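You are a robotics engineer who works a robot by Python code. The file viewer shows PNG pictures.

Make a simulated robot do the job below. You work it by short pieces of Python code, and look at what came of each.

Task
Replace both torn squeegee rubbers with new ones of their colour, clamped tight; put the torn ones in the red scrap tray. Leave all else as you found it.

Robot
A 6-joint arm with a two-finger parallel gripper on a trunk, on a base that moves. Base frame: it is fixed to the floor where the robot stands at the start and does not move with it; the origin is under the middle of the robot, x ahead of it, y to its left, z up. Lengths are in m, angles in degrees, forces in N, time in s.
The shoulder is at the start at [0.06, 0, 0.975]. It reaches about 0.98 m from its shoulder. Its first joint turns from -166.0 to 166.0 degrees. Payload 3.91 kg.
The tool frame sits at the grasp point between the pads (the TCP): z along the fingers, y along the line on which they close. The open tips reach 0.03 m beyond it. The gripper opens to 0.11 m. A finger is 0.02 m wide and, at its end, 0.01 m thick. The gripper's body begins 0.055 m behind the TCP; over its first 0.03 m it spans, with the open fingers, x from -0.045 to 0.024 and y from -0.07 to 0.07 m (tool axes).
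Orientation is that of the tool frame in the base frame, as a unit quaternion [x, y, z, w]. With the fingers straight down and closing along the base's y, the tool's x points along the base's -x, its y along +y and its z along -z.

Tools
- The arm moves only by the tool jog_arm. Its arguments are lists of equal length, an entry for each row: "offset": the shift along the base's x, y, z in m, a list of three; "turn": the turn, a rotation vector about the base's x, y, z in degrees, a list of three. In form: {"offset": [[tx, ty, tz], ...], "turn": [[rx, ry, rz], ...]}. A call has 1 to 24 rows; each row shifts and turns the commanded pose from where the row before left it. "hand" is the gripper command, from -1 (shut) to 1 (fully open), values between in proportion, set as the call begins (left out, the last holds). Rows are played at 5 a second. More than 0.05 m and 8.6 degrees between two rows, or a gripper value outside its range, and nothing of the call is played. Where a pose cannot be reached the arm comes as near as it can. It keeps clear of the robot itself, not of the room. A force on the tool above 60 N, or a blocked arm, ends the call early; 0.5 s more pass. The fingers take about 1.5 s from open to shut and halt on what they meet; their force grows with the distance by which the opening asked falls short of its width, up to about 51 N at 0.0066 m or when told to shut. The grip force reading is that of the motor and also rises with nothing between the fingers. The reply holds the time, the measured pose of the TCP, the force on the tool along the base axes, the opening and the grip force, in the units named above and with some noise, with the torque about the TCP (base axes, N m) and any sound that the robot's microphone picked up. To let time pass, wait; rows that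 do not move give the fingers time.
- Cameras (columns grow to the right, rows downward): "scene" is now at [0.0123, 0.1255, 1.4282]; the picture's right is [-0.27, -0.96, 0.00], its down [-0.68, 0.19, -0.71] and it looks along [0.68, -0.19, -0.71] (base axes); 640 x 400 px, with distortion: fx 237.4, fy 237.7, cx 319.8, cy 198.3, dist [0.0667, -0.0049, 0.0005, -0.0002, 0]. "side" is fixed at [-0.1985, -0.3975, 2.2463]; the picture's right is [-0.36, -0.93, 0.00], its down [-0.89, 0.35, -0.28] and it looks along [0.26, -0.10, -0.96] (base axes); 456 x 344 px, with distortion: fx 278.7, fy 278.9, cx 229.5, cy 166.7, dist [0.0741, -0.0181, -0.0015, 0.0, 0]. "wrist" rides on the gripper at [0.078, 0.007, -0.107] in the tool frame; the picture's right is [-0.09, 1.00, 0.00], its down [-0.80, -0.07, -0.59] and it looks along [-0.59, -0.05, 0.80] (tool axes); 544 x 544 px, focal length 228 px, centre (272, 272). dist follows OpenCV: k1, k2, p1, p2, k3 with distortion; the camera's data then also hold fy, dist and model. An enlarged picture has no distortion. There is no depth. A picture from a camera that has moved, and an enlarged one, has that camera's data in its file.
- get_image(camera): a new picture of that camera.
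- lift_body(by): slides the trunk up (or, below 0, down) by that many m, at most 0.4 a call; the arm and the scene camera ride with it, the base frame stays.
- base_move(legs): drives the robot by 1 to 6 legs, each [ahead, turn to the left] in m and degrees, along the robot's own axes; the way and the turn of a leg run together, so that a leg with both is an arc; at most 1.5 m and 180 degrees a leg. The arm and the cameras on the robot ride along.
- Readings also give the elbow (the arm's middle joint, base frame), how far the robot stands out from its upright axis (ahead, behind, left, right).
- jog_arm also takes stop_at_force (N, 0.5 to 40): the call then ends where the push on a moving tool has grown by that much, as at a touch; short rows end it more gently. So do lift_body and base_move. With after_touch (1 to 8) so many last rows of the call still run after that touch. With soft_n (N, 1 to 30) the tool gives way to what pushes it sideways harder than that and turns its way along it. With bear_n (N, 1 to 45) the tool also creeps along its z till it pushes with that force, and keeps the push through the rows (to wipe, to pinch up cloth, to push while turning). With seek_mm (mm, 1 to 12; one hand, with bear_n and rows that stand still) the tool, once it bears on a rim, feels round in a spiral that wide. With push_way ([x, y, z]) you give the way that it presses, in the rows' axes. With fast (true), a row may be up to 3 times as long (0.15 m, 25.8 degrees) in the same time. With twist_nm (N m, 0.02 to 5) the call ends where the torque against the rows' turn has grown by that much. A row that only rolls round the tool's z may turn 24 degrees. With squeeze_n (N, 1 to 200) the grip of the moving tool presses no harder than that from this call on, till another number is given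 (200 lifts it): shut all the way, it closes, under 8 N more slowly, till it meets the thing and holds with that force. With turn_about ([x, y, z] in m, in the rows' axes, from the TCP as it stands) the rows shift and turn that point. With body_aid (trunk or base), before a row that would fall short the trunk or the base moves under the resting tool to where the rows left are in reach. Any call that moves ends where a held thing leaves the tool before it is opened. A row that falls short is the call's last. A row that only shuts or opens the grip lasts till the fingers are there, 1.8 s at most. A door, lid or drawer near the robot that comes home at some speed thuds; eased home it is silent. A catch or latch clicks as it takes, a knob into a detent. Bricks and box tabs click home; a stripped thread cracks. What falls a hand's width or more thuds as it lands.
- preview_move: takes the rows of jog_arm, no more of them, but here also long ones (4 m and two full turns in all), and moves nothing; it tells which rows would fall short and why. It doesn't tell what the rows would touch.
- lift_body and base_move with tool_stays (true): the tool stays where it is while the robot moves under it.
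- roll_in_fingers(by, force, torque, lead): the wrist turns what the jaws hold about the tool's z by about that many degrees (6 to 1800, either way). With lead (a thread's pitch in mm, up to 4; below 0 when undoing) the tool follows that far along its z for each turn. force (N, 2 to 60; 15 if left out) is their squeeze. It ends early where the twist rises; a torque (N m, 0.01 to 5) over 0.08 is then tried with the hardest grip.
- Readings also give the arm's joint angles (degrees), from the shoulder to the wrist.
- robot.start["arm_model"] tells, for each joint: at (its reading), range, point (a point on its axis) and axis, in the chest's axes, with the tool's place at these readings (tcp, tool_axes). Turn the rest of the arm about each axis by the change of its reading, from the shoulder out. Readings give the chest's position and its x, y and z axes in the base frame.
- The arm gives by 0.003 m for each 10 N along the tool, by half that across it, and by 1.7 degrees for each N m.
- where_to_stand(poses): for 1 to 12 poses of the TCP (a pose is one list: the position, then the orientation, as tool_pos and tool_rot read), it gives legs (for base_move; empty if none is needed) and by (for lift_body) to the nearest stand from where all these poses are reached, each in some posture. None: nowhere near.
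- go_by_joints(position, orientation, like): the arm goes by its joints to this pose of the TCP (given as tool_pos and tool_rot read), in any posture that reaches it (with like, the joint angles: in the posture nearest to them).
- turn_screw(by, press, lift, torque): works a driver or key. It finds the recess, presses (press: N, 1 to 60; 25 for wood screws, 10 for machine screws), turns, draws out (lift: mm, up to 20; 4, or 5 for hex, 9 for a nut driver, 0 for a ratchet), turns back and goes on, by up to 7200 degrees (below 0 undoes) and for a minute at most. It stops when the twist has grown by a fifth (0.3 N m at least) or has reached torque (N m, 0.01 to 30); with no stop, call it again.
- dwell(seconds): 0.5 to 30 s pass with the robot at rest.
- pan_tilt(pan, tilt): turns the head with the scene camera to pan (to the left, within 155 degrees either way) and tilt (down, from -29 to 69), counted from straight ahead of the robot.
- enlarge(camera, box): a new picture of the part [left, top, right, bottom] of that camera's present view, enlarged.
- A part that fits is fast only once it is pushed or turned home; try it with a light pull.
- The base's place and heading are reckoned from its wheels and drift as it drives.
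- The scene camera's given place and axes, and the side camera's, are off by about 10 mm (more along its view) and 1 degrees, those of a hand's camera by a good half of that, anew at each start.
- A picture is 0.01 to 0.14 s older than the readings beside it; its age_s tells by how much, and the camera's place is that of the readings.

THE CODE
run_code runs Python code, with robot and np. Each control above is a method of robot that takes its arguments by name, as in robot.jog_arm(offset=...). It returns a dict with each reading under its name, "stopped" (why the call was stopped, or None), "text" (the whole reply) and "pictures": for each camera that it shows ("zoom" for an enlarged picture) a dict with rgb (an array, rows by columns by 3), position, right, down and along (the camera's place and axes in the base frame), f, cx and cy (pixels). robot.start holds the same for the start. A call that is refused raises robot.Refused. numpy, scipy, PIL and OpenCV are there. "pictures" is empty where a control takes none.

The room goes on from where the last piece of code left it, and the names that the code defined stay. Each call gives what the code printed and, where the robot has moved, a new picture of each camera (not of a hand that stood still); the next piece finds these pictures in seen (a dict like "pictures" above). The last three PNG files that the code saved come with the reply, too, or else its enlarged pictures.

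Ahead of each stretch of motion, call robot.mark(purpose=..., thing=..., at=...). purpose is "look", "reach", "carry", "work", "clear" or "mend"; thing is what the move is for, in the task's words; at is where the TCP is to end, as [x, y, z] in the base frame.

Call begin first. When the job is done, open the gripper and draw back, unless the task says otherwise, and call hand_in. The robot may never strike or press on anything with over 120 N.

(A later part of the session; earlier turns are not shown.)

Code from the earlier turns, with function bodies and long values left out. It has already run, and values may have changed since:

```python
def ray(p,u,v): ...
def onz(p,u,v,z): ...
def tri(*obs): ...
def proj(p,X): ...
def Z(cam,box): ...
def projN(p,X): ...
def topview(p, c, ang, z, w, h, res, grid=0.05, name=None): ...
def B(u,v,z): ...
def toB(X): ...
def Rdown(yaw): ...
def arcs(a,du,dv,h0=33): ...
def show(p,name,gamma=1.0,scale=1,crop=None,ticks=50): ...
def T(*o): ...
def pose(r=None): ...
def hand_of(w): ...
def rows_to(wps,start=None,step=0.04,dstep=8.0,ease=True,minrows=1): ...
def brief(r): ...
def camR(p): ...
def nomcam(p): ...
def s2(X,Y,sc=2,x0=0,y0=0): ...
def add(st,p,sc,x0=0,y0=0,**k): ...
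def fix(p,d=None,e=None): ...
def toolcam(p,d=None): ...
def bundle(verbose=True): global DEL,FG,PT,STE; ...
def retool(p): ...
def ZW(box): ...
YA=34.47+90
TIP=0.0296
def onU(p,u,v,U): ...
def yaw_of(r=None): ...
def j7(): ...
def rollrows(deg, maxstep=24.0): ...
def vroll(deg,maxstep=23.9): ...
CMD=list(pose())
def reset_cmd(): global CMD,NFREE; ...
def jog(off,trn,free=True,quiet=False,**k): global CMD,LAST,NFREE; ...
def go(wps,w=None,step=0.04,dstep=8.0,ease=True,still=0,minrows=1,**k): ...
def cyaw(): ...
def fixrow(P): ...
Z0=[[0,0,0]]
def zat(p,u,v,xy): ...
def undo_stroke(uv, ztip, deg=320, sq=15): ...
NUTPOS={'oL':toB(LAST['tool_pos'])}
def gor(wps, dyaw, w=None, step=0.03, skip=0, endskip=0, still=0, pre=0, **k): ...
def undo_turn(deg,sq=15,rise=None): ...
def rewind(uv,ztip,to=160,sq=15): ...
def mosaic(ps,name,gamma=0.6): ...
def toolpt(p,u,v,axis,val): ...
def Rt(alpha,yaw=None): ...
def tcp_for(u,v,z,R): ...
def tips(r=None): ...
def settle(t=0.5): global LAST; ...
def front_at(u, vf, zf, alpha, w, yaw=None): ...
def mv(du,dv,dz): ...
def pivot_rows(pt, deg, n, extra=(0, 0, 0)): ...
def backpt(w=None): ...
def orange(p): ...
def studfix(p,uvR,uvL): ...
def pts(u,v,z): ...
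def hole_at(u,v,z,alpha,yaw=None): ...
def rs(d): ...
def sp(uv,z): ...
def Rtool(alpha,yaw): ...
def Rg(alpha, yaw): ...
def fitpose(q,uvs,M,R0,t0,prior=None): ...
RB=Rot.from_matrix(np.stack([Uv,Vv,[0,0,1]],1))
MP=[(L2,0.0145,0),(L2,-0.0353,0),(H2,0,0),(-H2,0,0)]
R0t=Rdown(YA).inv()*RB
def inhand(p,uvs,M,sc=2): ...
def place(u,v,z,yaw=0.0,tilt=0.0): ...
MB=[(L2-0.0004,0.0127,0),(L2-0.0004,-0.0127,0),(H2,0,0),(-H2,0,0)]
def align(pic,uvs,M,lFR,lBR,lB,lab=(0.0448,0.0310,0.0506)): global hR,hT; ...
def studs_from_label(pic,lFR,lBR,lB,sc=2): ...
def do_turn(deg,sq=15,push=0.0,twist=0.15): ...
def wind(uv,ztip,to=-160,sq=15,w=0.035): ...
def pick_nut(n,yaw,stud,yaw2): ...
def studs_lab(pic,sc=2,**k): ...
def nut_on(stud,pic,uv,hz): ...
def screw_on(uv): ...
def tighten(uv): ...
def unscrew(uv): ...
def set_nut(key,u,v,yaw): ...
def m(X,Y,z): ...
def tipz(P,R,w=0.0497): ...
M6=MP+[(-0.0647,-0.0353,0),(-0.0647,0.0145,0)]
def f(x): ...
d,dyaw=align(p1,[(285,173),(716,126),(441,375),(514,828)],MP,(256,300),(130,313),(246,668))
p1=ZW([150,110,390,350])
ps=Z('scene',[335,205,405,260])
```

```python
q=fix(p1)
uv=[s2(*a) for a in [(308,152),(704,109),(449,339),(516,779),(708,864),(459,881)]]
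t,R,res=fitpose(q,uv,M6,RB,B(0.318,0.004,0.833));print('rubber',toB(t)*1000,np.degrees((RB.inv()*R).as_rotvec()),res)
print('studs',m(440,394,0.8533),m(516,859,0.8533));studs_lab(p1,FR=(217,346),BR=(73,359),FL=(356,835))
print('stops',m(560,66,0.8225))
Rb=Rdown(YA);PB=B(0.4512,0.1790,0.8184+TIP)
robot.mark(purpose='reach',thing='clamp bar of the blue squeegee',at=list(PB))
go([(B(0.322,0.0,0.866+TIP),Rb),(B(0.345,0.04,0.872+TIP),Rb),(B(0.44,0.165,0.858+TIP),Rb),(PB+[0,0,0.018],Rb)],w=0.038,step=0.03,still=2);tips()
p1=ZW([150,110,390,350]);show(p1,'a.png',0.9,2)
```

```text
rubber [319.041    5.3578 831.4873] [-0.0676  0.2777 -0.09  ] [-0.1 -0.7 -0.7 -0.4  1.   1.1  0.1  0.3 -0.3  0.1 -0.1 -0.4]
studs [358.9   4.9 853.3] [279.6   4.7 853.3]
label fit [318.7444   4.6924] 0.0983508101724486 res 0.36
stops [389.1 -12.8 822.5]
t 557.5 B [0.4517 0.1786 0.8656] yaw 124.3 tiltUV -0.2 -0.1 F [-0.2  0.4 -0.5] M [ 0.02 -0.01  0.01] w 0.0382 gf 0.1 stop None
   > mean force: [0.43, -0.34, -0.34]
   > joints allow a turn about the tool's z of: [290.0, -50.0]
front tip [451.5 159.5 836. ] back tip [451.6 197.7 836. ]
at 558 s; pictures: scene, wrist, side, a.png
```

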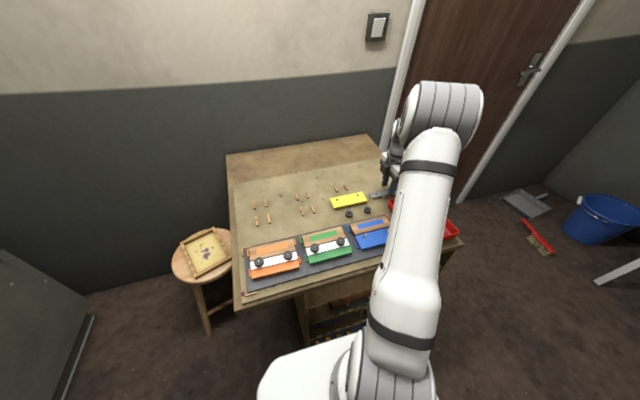

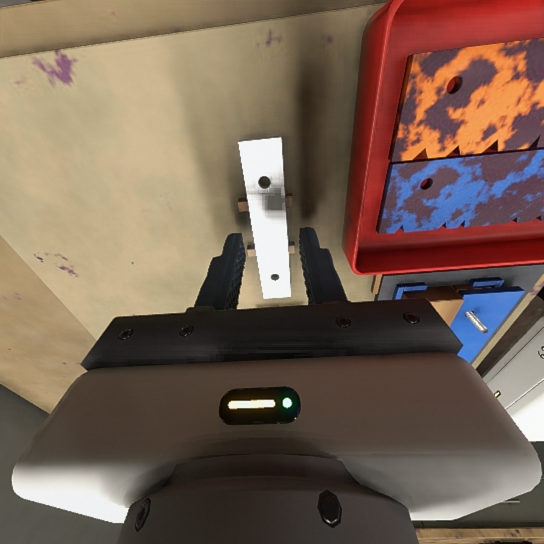

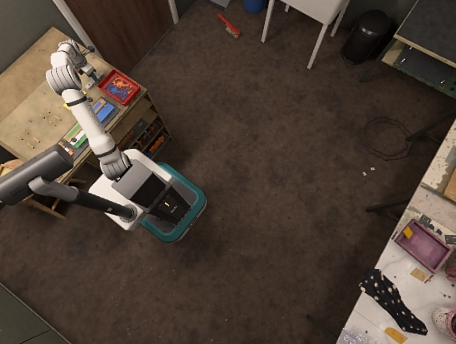

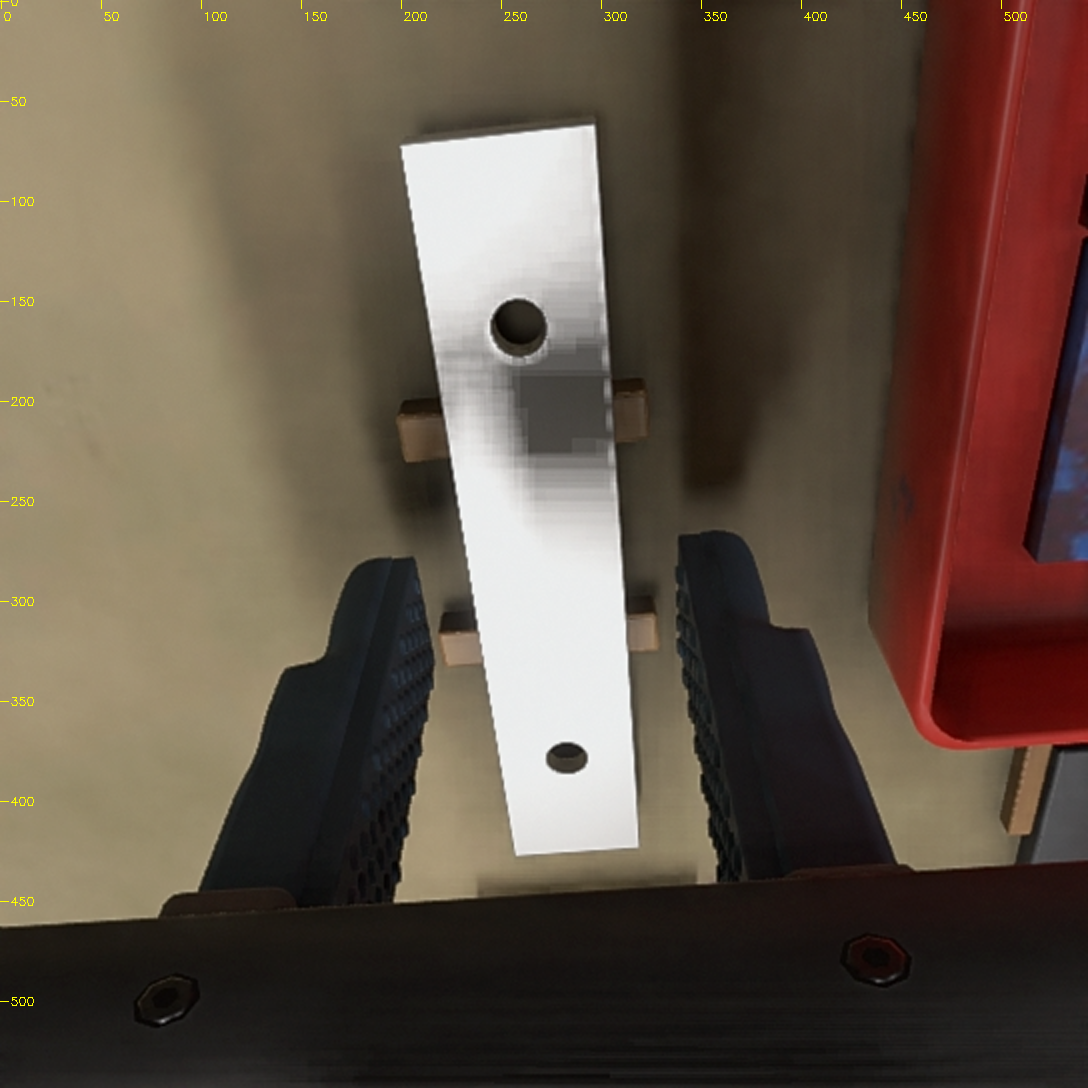

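```python
uv=[s2(*a) for a in [(401,146),(595,125),(519,327),(567,758),(638,847),(516,855)]]
MB6=list(MB)+[(-0.0643,-0.0127,0),(-0.0643,0.0127,0)]
tc,Rc,res=fitpose(toolcam(p1),uv,MB6,R0t,np.array([0,0,0.042]),prior=lambda t,R:[(R0t.inv()*R).as_rotvec()[0]/0.01]);print(tc*1000,np.degrees((R0t.inv()*Rc).as_rotvec()),res)
d=tc-np.array([0,0,TIP-0.005]);d[0]=0;print(d*1000)
assert abs(d[1])<0.003 and 0.013<d[2]<0.022
go([(CMD[0]+CMD[1].apply(d),None)],step=0.006,still=1,quiet=True)
jog(Z0*3,Z0*3,hand=-1,squeeze_n=13,free=False);tips()
p1=ZW([150,110,390,350]);show(p1,'a.png',0.9,2)
```

```text
[-1.9325 -1.152  43.3616] [-0.0058 -0.1815  0.1616] [ 0.4 -0.2 -0.3 -0.2 -0.   0.6 -0.2 -0.2  0.4 -0.1 -0.3  0.1 -0. ]
[ 0.     -1.152  18.7616]
t 560.6 B [0.4515 0.1803 0.847 ] yaw 124.6 tiltUV 0.1 -0.2 F [-0.4  0.4  0.9] M [ 0.05 -0.02 -0.03] w 0.0252 gf 12.9 stop None
   > mean force: [0.04, -0.17, 0.03]
   > joints allow a turn about the tool's z of: [290.0, -50.0]
front tip [451.6 167.6 817.4] back tip [451.6 192.8 817.4]
at 561 s; pictures: scene, wrist, side, a.png
```

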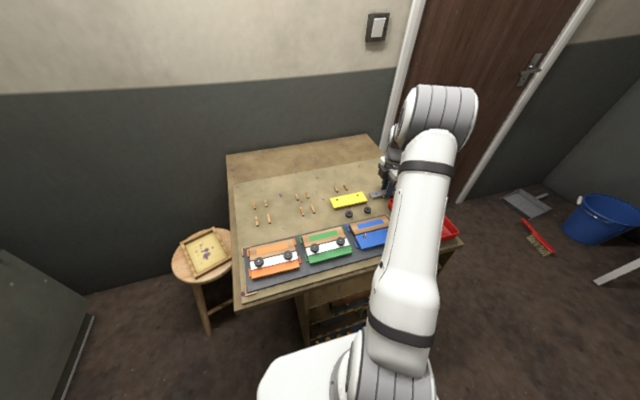

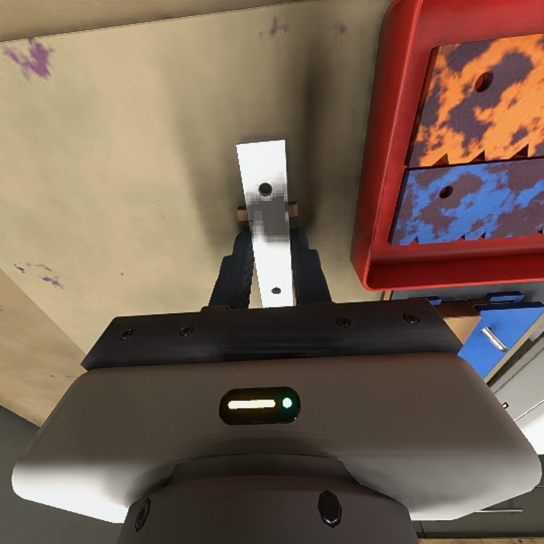

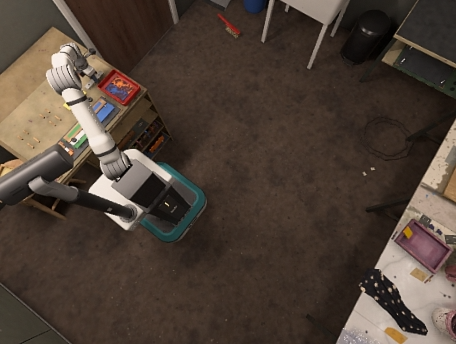

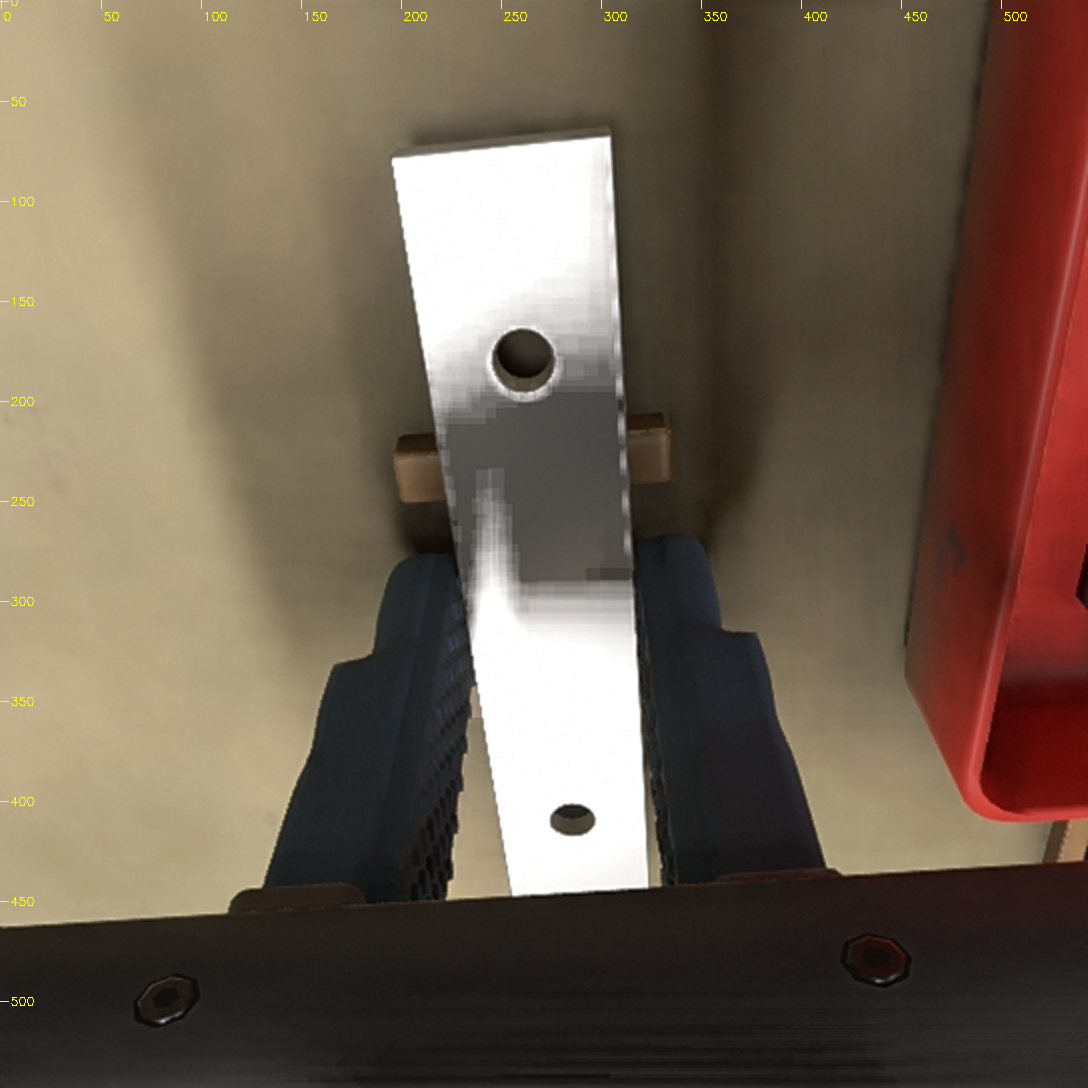

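```python
hT,hR=inhand(p1,[(392,157),(611,136),(524,364),(573,819)],MB)
P,R=place(0.3188,0.0046,0.8665)
robot.mark(purpose='carry',thing='clamp bar of the blue squeegee',at=list(place(0.3188,0.0046,0.844)[0]))
o1=[[0,0,0.003],[0,0,0.006],[0,0,0.010]]
st=(CMD[0]+np.array([0,0,0.019]),CMD[1])
W=[(B(0.435,0.16,0.862+TIP),R),(B(0.335,0.025,0.872+TIP),R),(P+np.array(mv(0.001,0.002,0.005)),R),(P,R)]
off,trn=rows_to(W,st,0.02,8,True,1);print(len(off))
jog(o1+off+Z0*2,Z0*3+trn+Z0*2);tips()
p1=ZW([150,110,390,350]);show(p1,'a.png',0.8,2)
```

```text
in hand [-0.8657  0.0358 23.867 ] [-0.0492 -0.8633 -0.0846] [-0.3  0.7  0.4 -0.2 -0.  -0.6 -0.2  0.1 -0.1]
13
t 564.3 B [0.3196 0.0038 0.8892] yaw 124.6 tiltUV -0.6 0.1 F [ 0.5 -0.6 -0.7] M [ 0.02 -0.05  0.02] w 0.0252 gf 12.6 stop None
   > mean force: [-0.29, 0.21, -0.53]
   > joints allow a turn about the tool's z of: [290.0, -50.0]
front tip [319.3  -8.7 859.6] back tip [319.2  16.5 859.6]
at 564 s; pictures: scene, wrist, side, a.png
```

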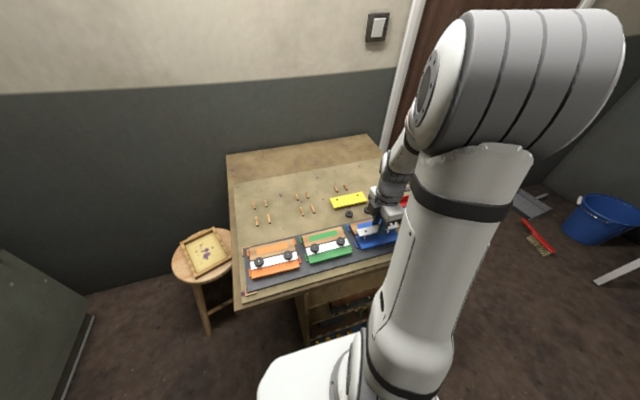

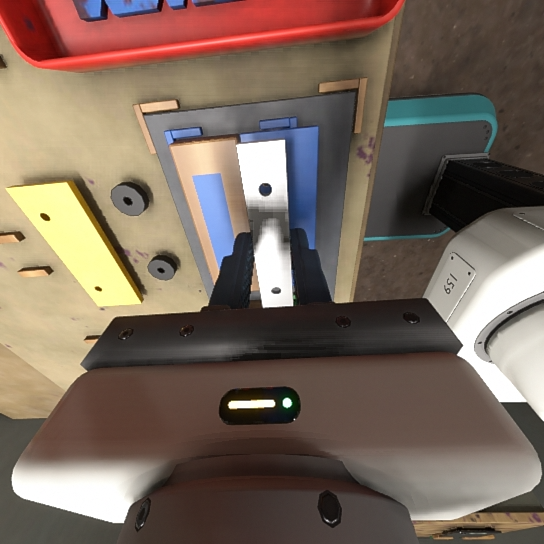

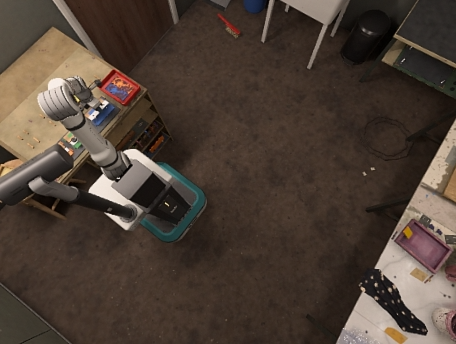

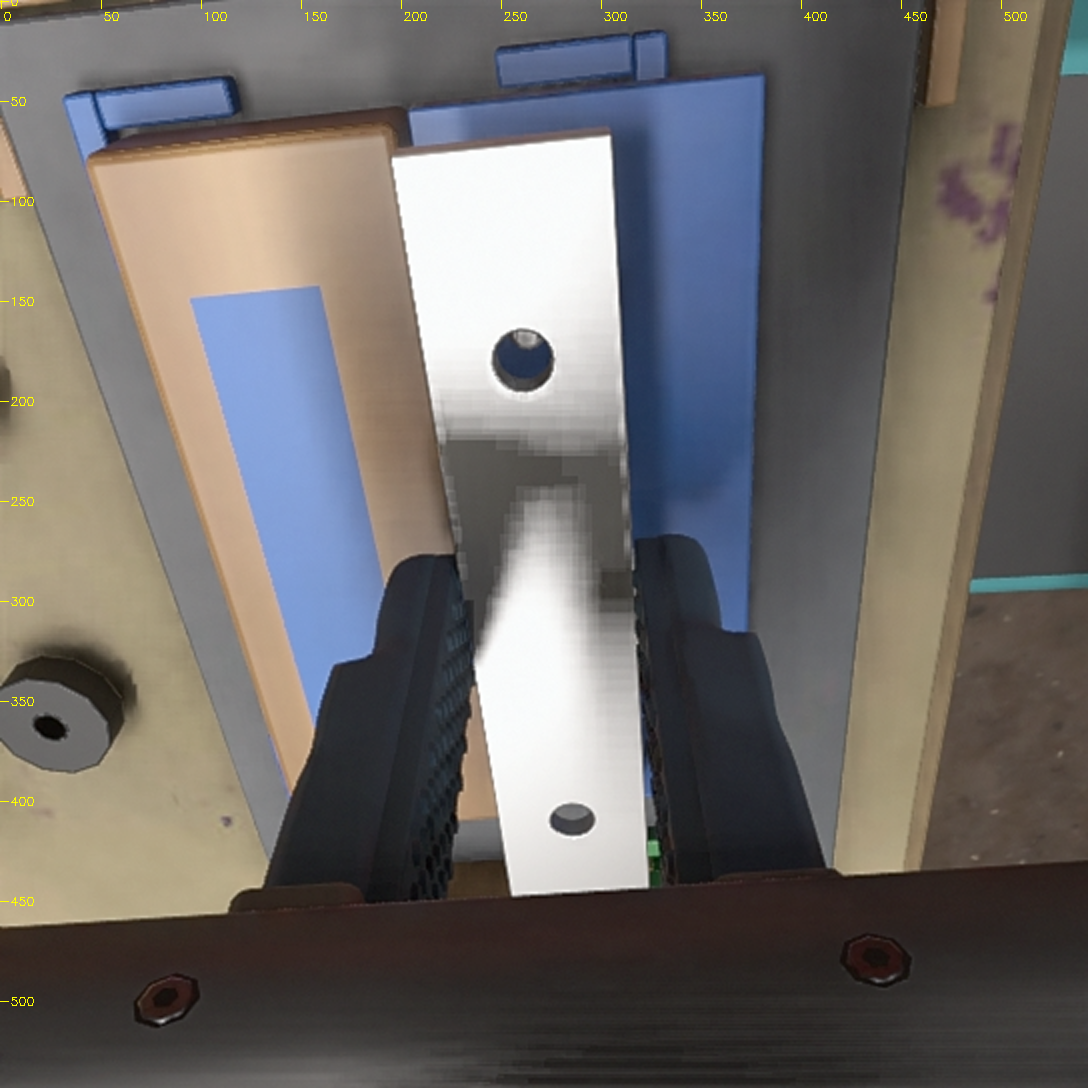

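```python
d,dyaw=align(p1,[(392,157),(611,136),(523,360),(573,819)],MB,(320,286),(191,298),(314,732));print(d*1000,dyaw)
print('stud through hole',m(526,336,0.8533))
if np.abs(d).max()<0.002 and abs(dyaw)<1:
    robot.mark(purpose='work',thing='clamp bar of the blue squeegee',at=list(B(0.3196,0.004,0.839+TIP)))
    n=7;dz=(0.8392+TIP-CMD[0][2]+0.001)/n
    jog([mv(d[0],d[1],-0.001)]+[mv(0,0,dz)]*n,[[0,0,dyaw]]+Z0*n,stop_at_force=4,free=False);tips()
    p1=ZW([150,110,390,350]);show(p1,'a.png',0.8,1.5)
```

```text
in hand [-0.9719 -0.0286 24.5659] [-0.0316 -0.1555 -0.0518] [ 0.2  0.2 -0.3 -0.5  0.3  0.4 -0.3 -0.  -0.1]
studs [318.6656   3.5451 838.6   ] -0.27422199873276853 holes [318.3387   3.9083 864.645 ] 0.041395003780113154 cmd-meas [0.3067 0.5033 0.7483]
[ 0.327  -0.3632] -0.31561700251288166
stud through hole [364.8  -6.5 853.3]
t 566.3 B [0.3194 0.004  0.8693] yaw 124.6 tiltUV -0.6 0.1 F [-0.5  0.8 -1. ] M [-0.04 -0.02 -0.01] w 0.0252 gf 12.7 stop None
   > joints allow a turn about the tool's z of: [290.0, -50.0]
front tip [319.1  -8.6 839.7] back tip [319.1  16.6 839.7]
at 566 s; pictures: scene, wrist, side, a.png
```

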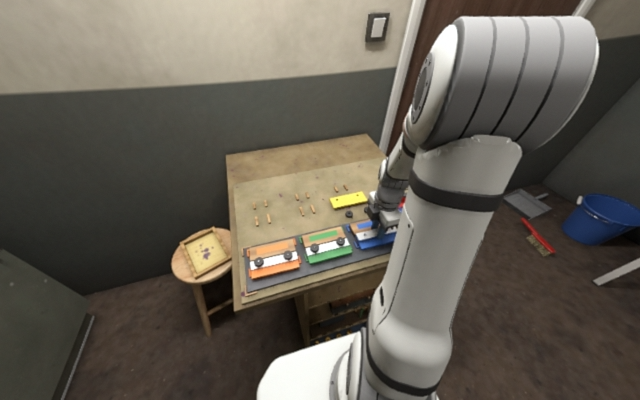

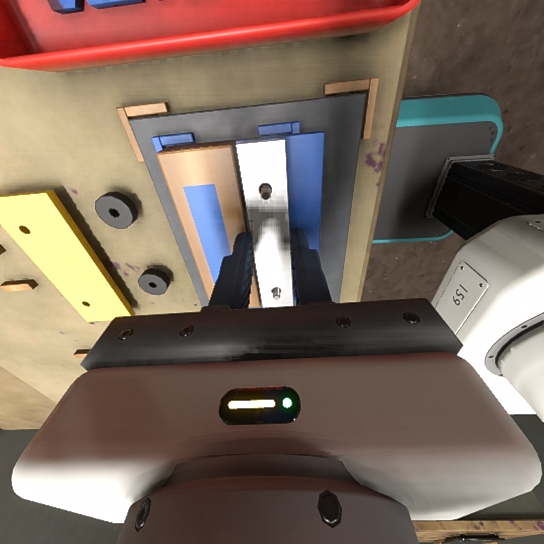

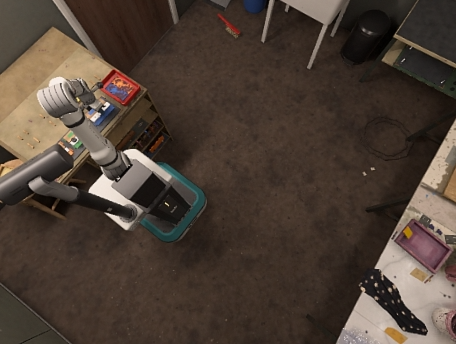

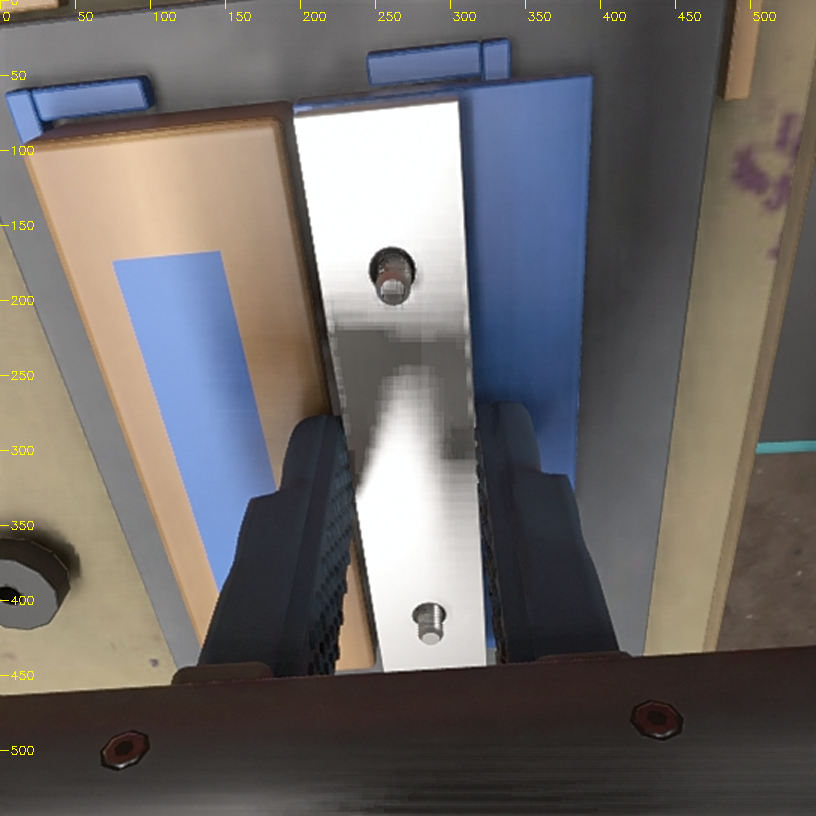

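```python
robot.mark(purpose='clear',thing='clamp bar of the blue squeegee',at=list(B(0.3195,0.004,0.865+TIP)))
jog(Z0*3,Z0*3,hand=hand_of(0.036),squeeze_n=200,quiet=True)
pbar=ZW([150,110,390,350]);show(pbar,'b.png',0.8,2)
THING='right nut of the blue squeegee'
n=NUTPOS['bR'];print(n)
robot.mark(purpose='reach',thing=THING,at=list(B(n[0],n[1],0.8145+TIP)))
go([(B(0.321,0.008,0.864+TIP),Rdown(YA+2)),(B(0.335,0.06,0.866+TIP),Rdown(145)),(B(n[0],n[1]-0.003,0.85+TIP),Rdown(158)),(B(n[0],n[1],0.836+TIP),Rdown(160))],w=0.038,step=0.025,still=2);tips()
p1=ZW([200,160,340,300]);show(p1,'a.png',0.6,2)
```

```text
[0.3466 0.1177 0.824 ]
t 569.7 B [0.3467 0.1188 0.868 ] yaw 160.2 tiltUV 0.4 -0.1 F [-0.2  0.1 -0.3] M [-0.02  0.01  0.03] w 0.038 gf 0.0 stop None
   > mean force: [0.15, 0.03, -0.18]
   > joints allow a turn about the tool's z of: [320.0, -20.0]
front tip [358.  103.3 838.5] back tip [335.8 134.2 838.3]
at 570 s; pictures: scene, wrist, side, b.png, a.png
```

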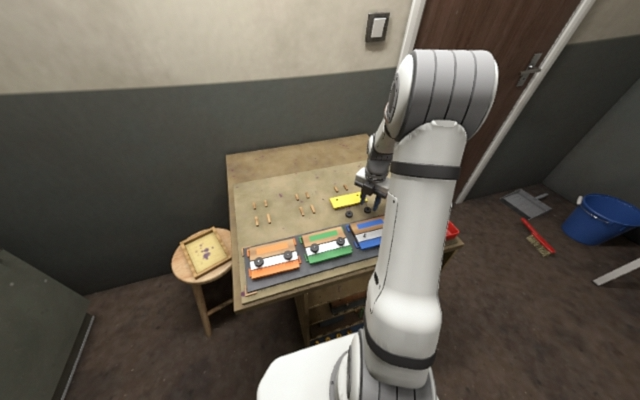

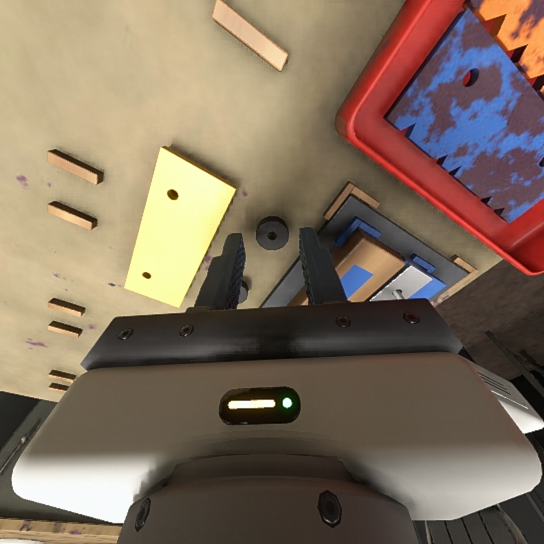

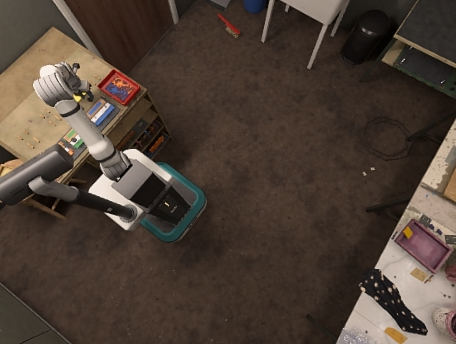

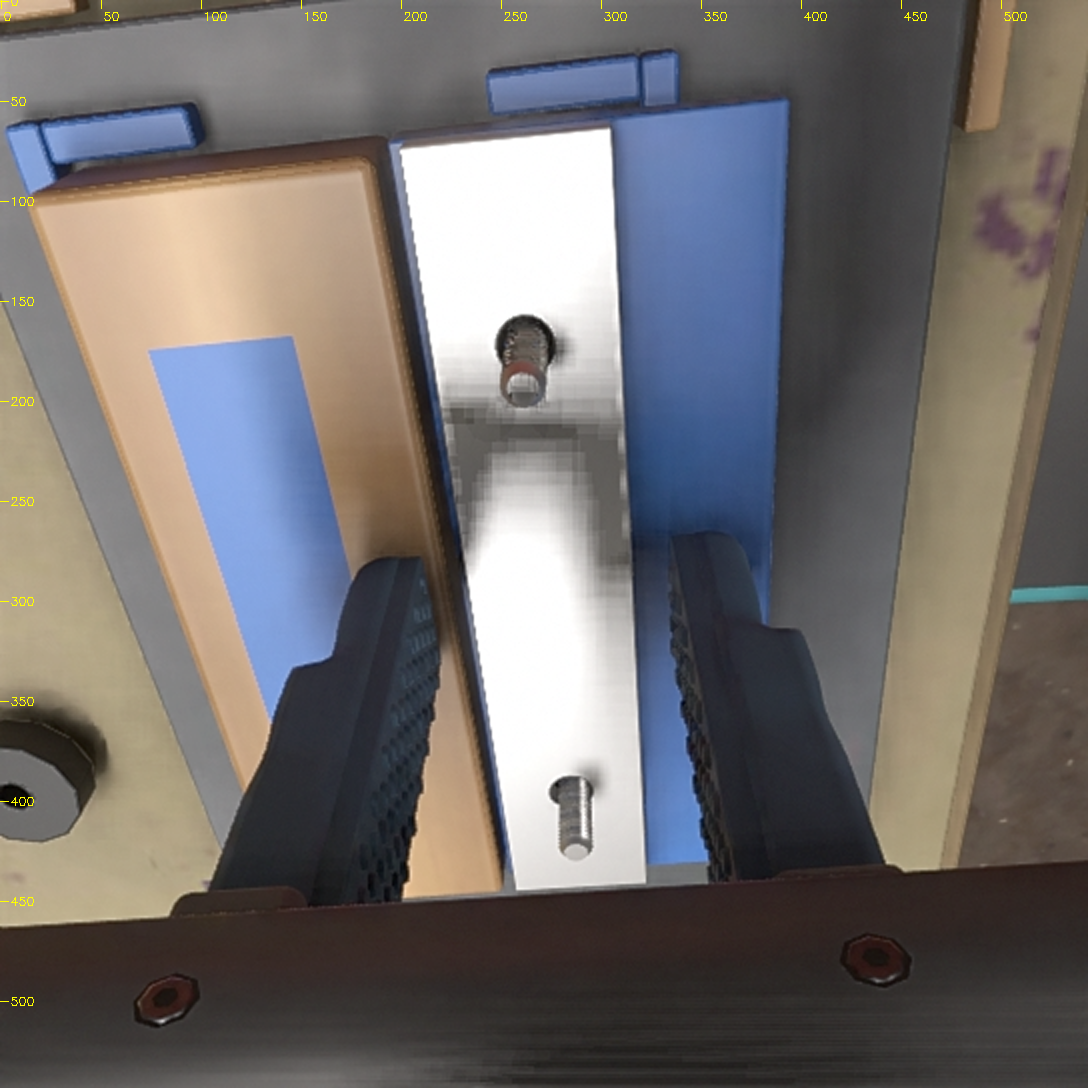

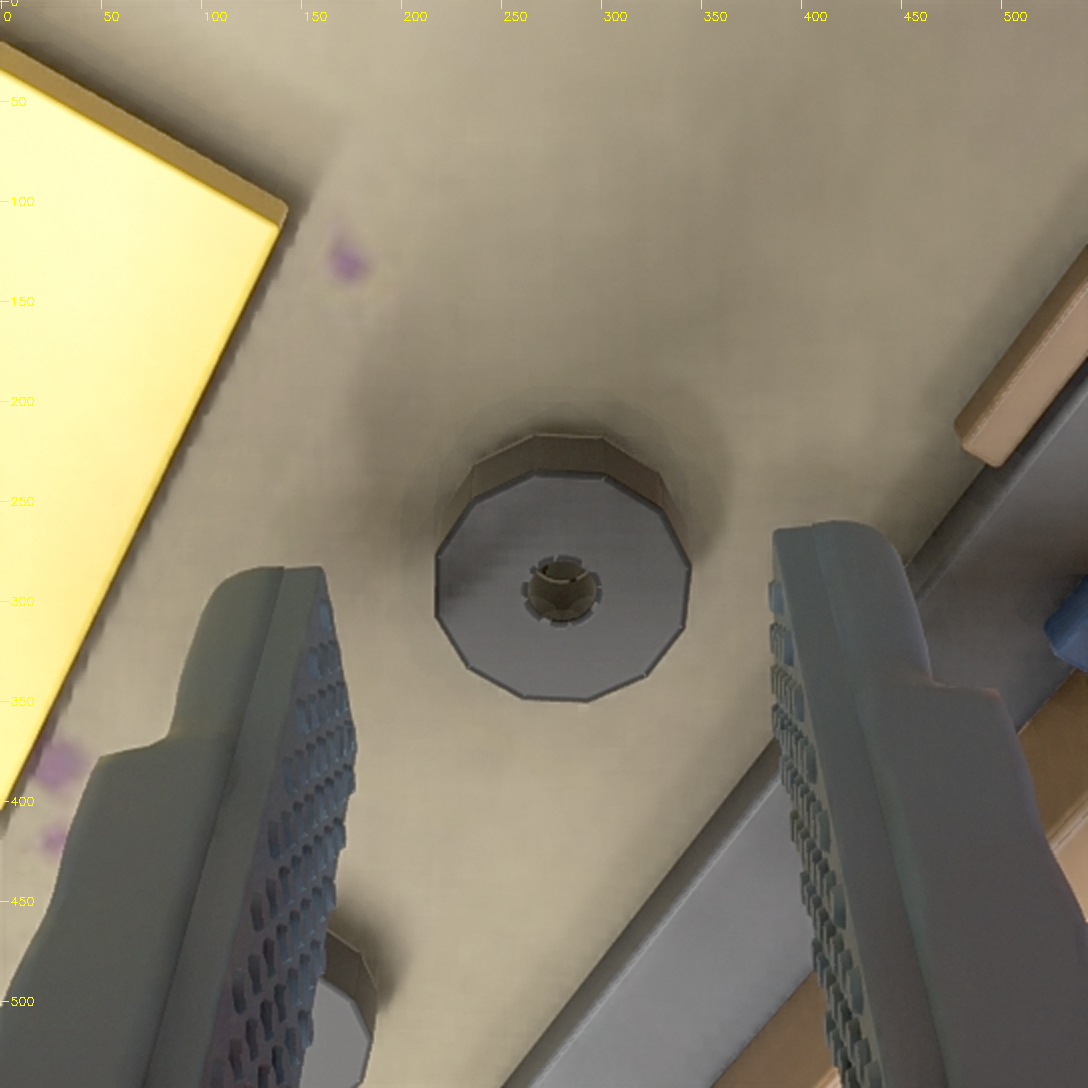

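```python
q=fix(pbar);SR=toB(onz(q,*s2(523,386),0.8533));SL=toB(onz(q,*s2(576,850),0.8533));print('studs',SR*1000,SL*1000)
lr,ll=studs_lab(pbar,FR=(292,336),BR=(149,351));print(lr*1000,ll*1000)
q=fix(p1)
def nutfit(q,vs,z=0.824):
    V=np.array([toB(onz(q,*s2(*v),z))[:2] for v in vs]);c=V.mean(0);a=np.arctan2(*(V-c).T[::-1])
    ph=np.degrees(np.angle(np.exp(12j*a).mean()))/12
    print('centre',c*1000,'r',np.linalg.norm(V-c,axis=1).mean()*1000,'flats yaw',[(YA+ph+15+30*k) for k in range(-1,3)]);return c,ph
c,ph=nutfit(q,[(437,555),(474,500),(537,472),(604,476),(661,510),(692,567),(685,628),(646,677),(587,702),(523,698),(468,667),(435,616)])
print('cmd-meas',(toB(CMD[0])-toB(pose()[0]))*1000)
```

```text
studs [357.6259   3.7779 853.3   ] [278.7248   3.743  853.3   ]
label fit [317.6227   3.4907] 0.32800054258990835 res 0.05
[357.422    3.7185] [277.8233   3.2628]
centre [345.2194 117.1183] r 12.839705766411608 flats yaw [np.float64(121.56319068327687), np.float64(151.56319068327687), np.float64(181.56319068327687), np.float64(211.56319068327687)]
cmd-meas [-0.0098 -0.7264 -1.56  ]
at 570 s; pictures: none, as the robot has not moved
```

```python
SR=np.array([0.358,0.0041]);SL=np.array([0.2788,0.004])
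hz=pick_nut((0.3462,0.1173),151.6,SR,166);print('hz',hz)
p1=ZW([150,130,370,350]);show(p1,'a.png',0.6,2)
```

```text
t 572.6 B [0.3462 0.1165 0.8426] yaw 151.5 tiltUV -0.1 -0.1 F [ 1.  -0.5  0.9] M [-0.01 -0.   -0.01] w 0.0251 gf 14.6 stop None
   > mean force: [-0.19, -0.13, 0.14]
   > joints allow a turn about the tool's z of: [310.0, -30.0]
t 574.9 B [0.3581 0.0037 0.8943] yaw 165.8 tiltUV -0.2 0.1 F [ 0.3  0.4 -0.1] M [0.   0.02 0.01] w 0.0251 gf 15.2 stop None
   > mean force: [-0.1, 0.01, -0.27]
   > joints allow a turn about the tool's z of: [330.0, 0.0]
-164.9
hz 0.01860000000000006
at 575 s; pictures: scene, wrist, side, a.png
```

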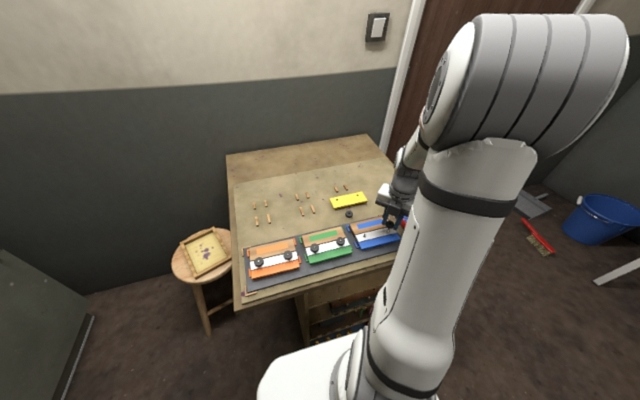

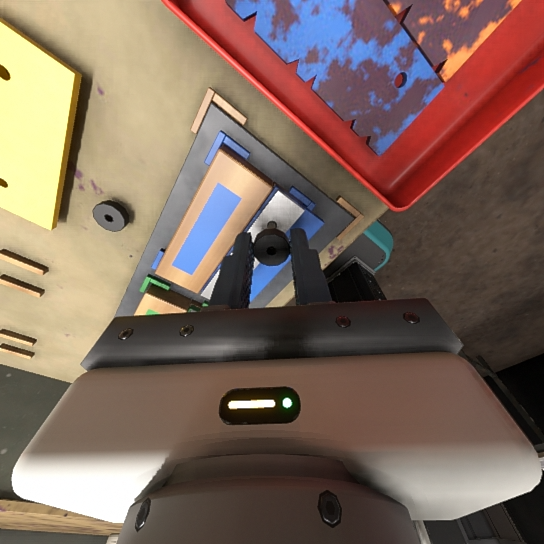

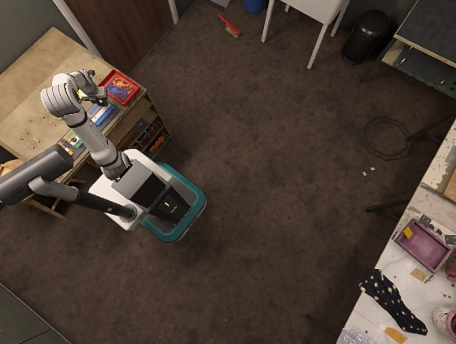

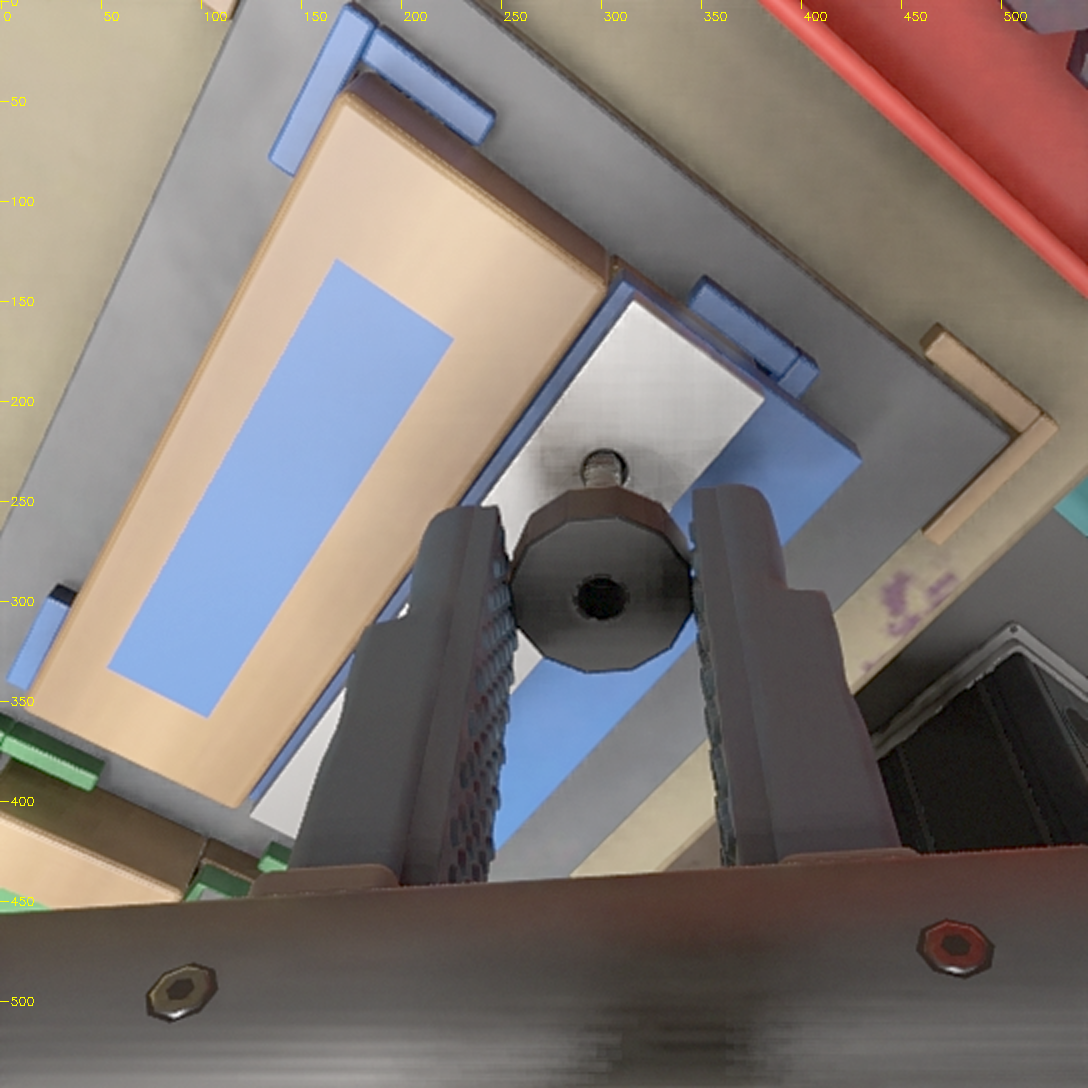

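```python
sr,sl=studs_lab(p1,FR=(453,339),BR=(336,259),FL=(208,717),BL=(107,667));print(sr*1000,sl*1000)
q=fix(p1);print('bar hole',m(604,470,0.838),'bar corners',m(636,301,0.838),m(764,398,0.838))
pn=ZW([240,210,305,275]);show(pn,'a.png',0.5,2)
for h in (0.0186,0.0201): print(toolpt(p1,*s2(601,598),2,h)*1000)
```

```text
label fit [318.6361   4.1217] 0.11602598555057764 res 0.45
[358.436    4.2023] [278.8362   4.0411]
bar hole [358.9   4.3 838. ] bar corners [383.5  16.3 838. ] [383.3  -8.6 838. ]
[ 0.0756 -0.0317 18.6   ]
[-0.8387 -0.1242 20.1   ]
at 575 s; pictures: a.png
```

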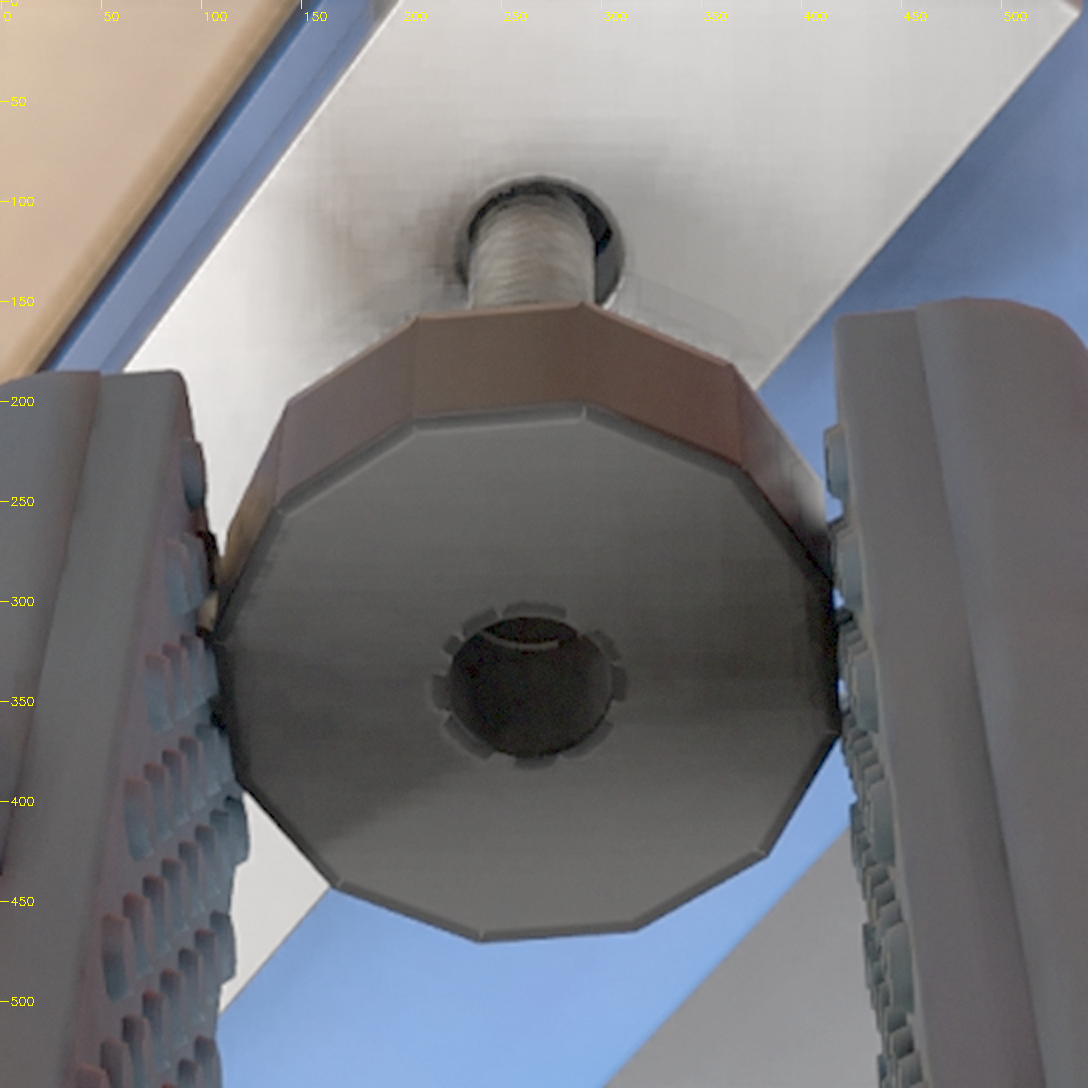

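```python
vs=[s2(*a) for a in [(414,421),(585,403),(744,465),(833,585),(840,737),(767,856),(637,931),(479,942),(333,889),(236,779),(213,640),(274,503)]]
for h in (0.0186,0.0201,0.0215):
    V=np.array([toolpt(pn,*v,2,h+0.0004)[:2] for v in vs]);print(h,V.mean(0)*1000,np.linalg.norm(V-V.mean(0),axis=1).mean()*1000)
SR=np.array([0.3585,0.0042])
r=nut_on(SR,p1,s2(601,598),0.0196)
p2=ZW([150,130,370,350]);show(p2,'a.png',0.6,1.5)
```

```text
0.0186 [-0.3435  0.1074] 12.819212608982516
0.0201 [-1.2598  0.0169] 12.965702065086282
0.0215 [-2.115  -0.0677] 13.102425557449795
nut in tool [-0.5339 -0.0934 19.6   ] bottom [357.4435   3.4914 860.702 ] d [1.0565 0.7086] cmd-meas [-0.0335  0.2375]
t 577.6 B [0.3589 0.0039 0.8764] yaw 166.1 tiltUV -0.2 -0.0 F [-0.2 -0.1  1.5] M [-0.03 -0.02  0.03] w 0.0251 gf 14.9 stop stopped in row 11: the force on the tool changed by as much as was asked; the commanded pose now lies on the row's line, as far along as the tool got
   > joints allow a turn about the tool's z of: [330.0, 0.0]
   > stopped in row 11: the force on the tool changed by as much as was asked; the commanded pose now lies on the row's line, as far along as the tool got
at 578 s; pictures: scene, wrist, side, a.png
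```

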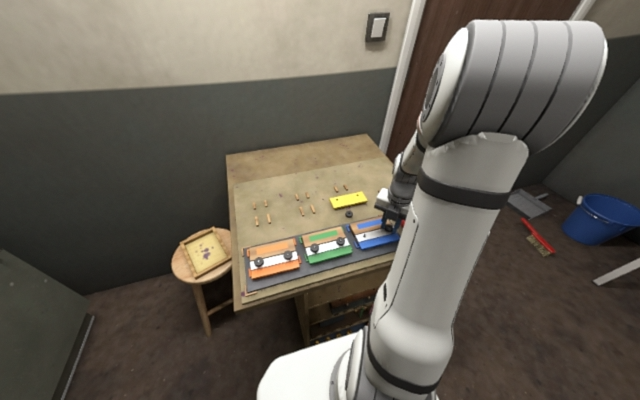

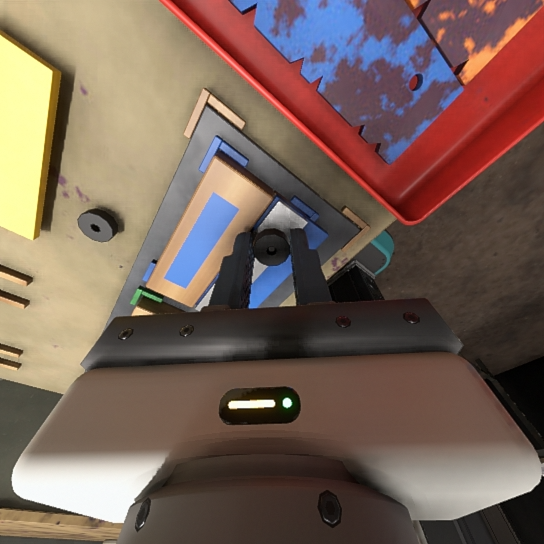

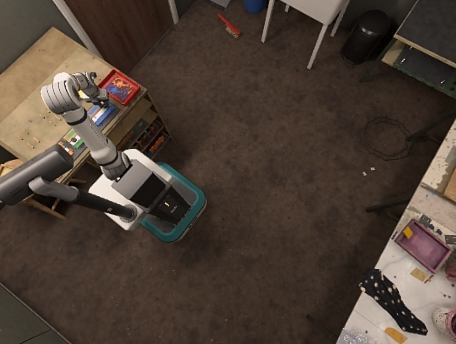

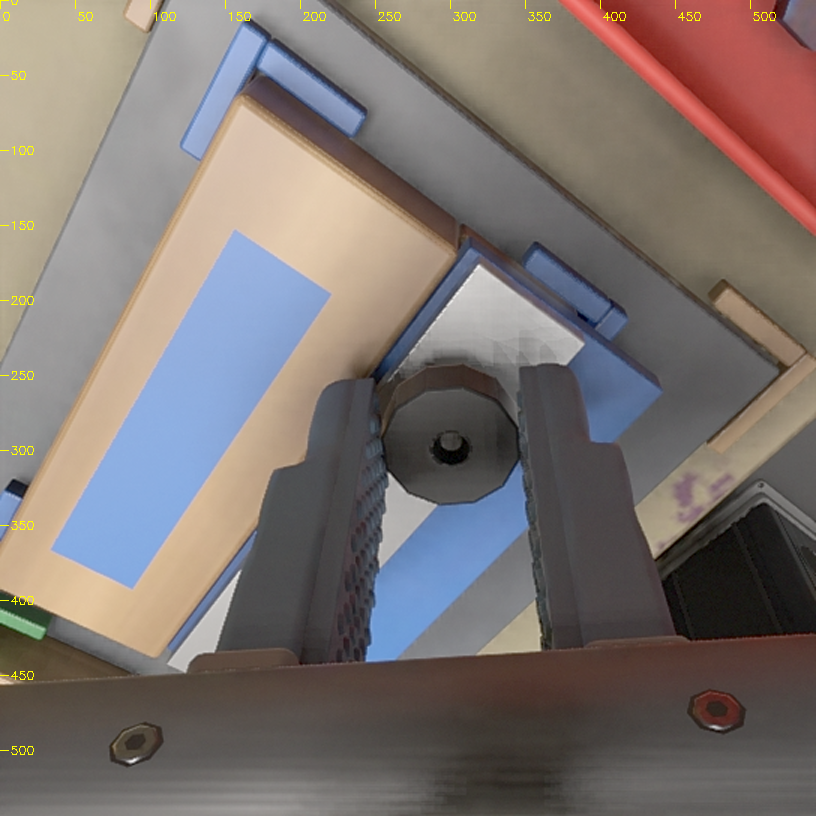

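```python
robot.mark(purpose='work',thing=THING,at=list(B(SR[0],SR[1],0.8728)))
r=screw_on((0.3586,0.004))
```

```text
t 581.4 B [0.359  0.0057 0.8728] yaw -164.8 tiltUV 0.2 0.3 F [1.1 1.1 3.8] M [0.01 0.03 0.01] w 0.0251 gf 14.7 stop None
   > joints allow a turn about the tool's z of: [0.0, -330.0]
WARN camera pose differs 0.0037491018202440427
t 589.9 B [0.3593 0.0045 0.8724] yaw -163.9 tiltUV 0.0 0.0 F [-1.4 -0.6  0.8] M [ 0.02  0.01 -0.02] w 0.0239 gf 18.7 stop None
   > joints allow a turn about the tool's z of: [0.0, -330.0]
t 598.5 B [0.3584 0.0031 0.8705] yaw -164.4 tiltUV -0.2 0.1 F [ 0.2 -0.4  3.5] M [ 0.   -0.01  0.04] w 0.0231 gf 19.9 stop None
   > joints allow a turn about the tool's z of: [0.0, -330.0]
t 607.1 B [0.3597 0.0035 0.8709] yaw -164.1 tiltUV -0.1 0.3 F [ 1.4 -0.1  0.2] M [ 0.01 -0.03  0.02] w 0.0245 gf 19.3 stop None
   > joints allow a turn about the tool's z of: [0.0, -330.0]
turned 1320.7
at 607 s; pictures: scene, wrist, side, a.png
```

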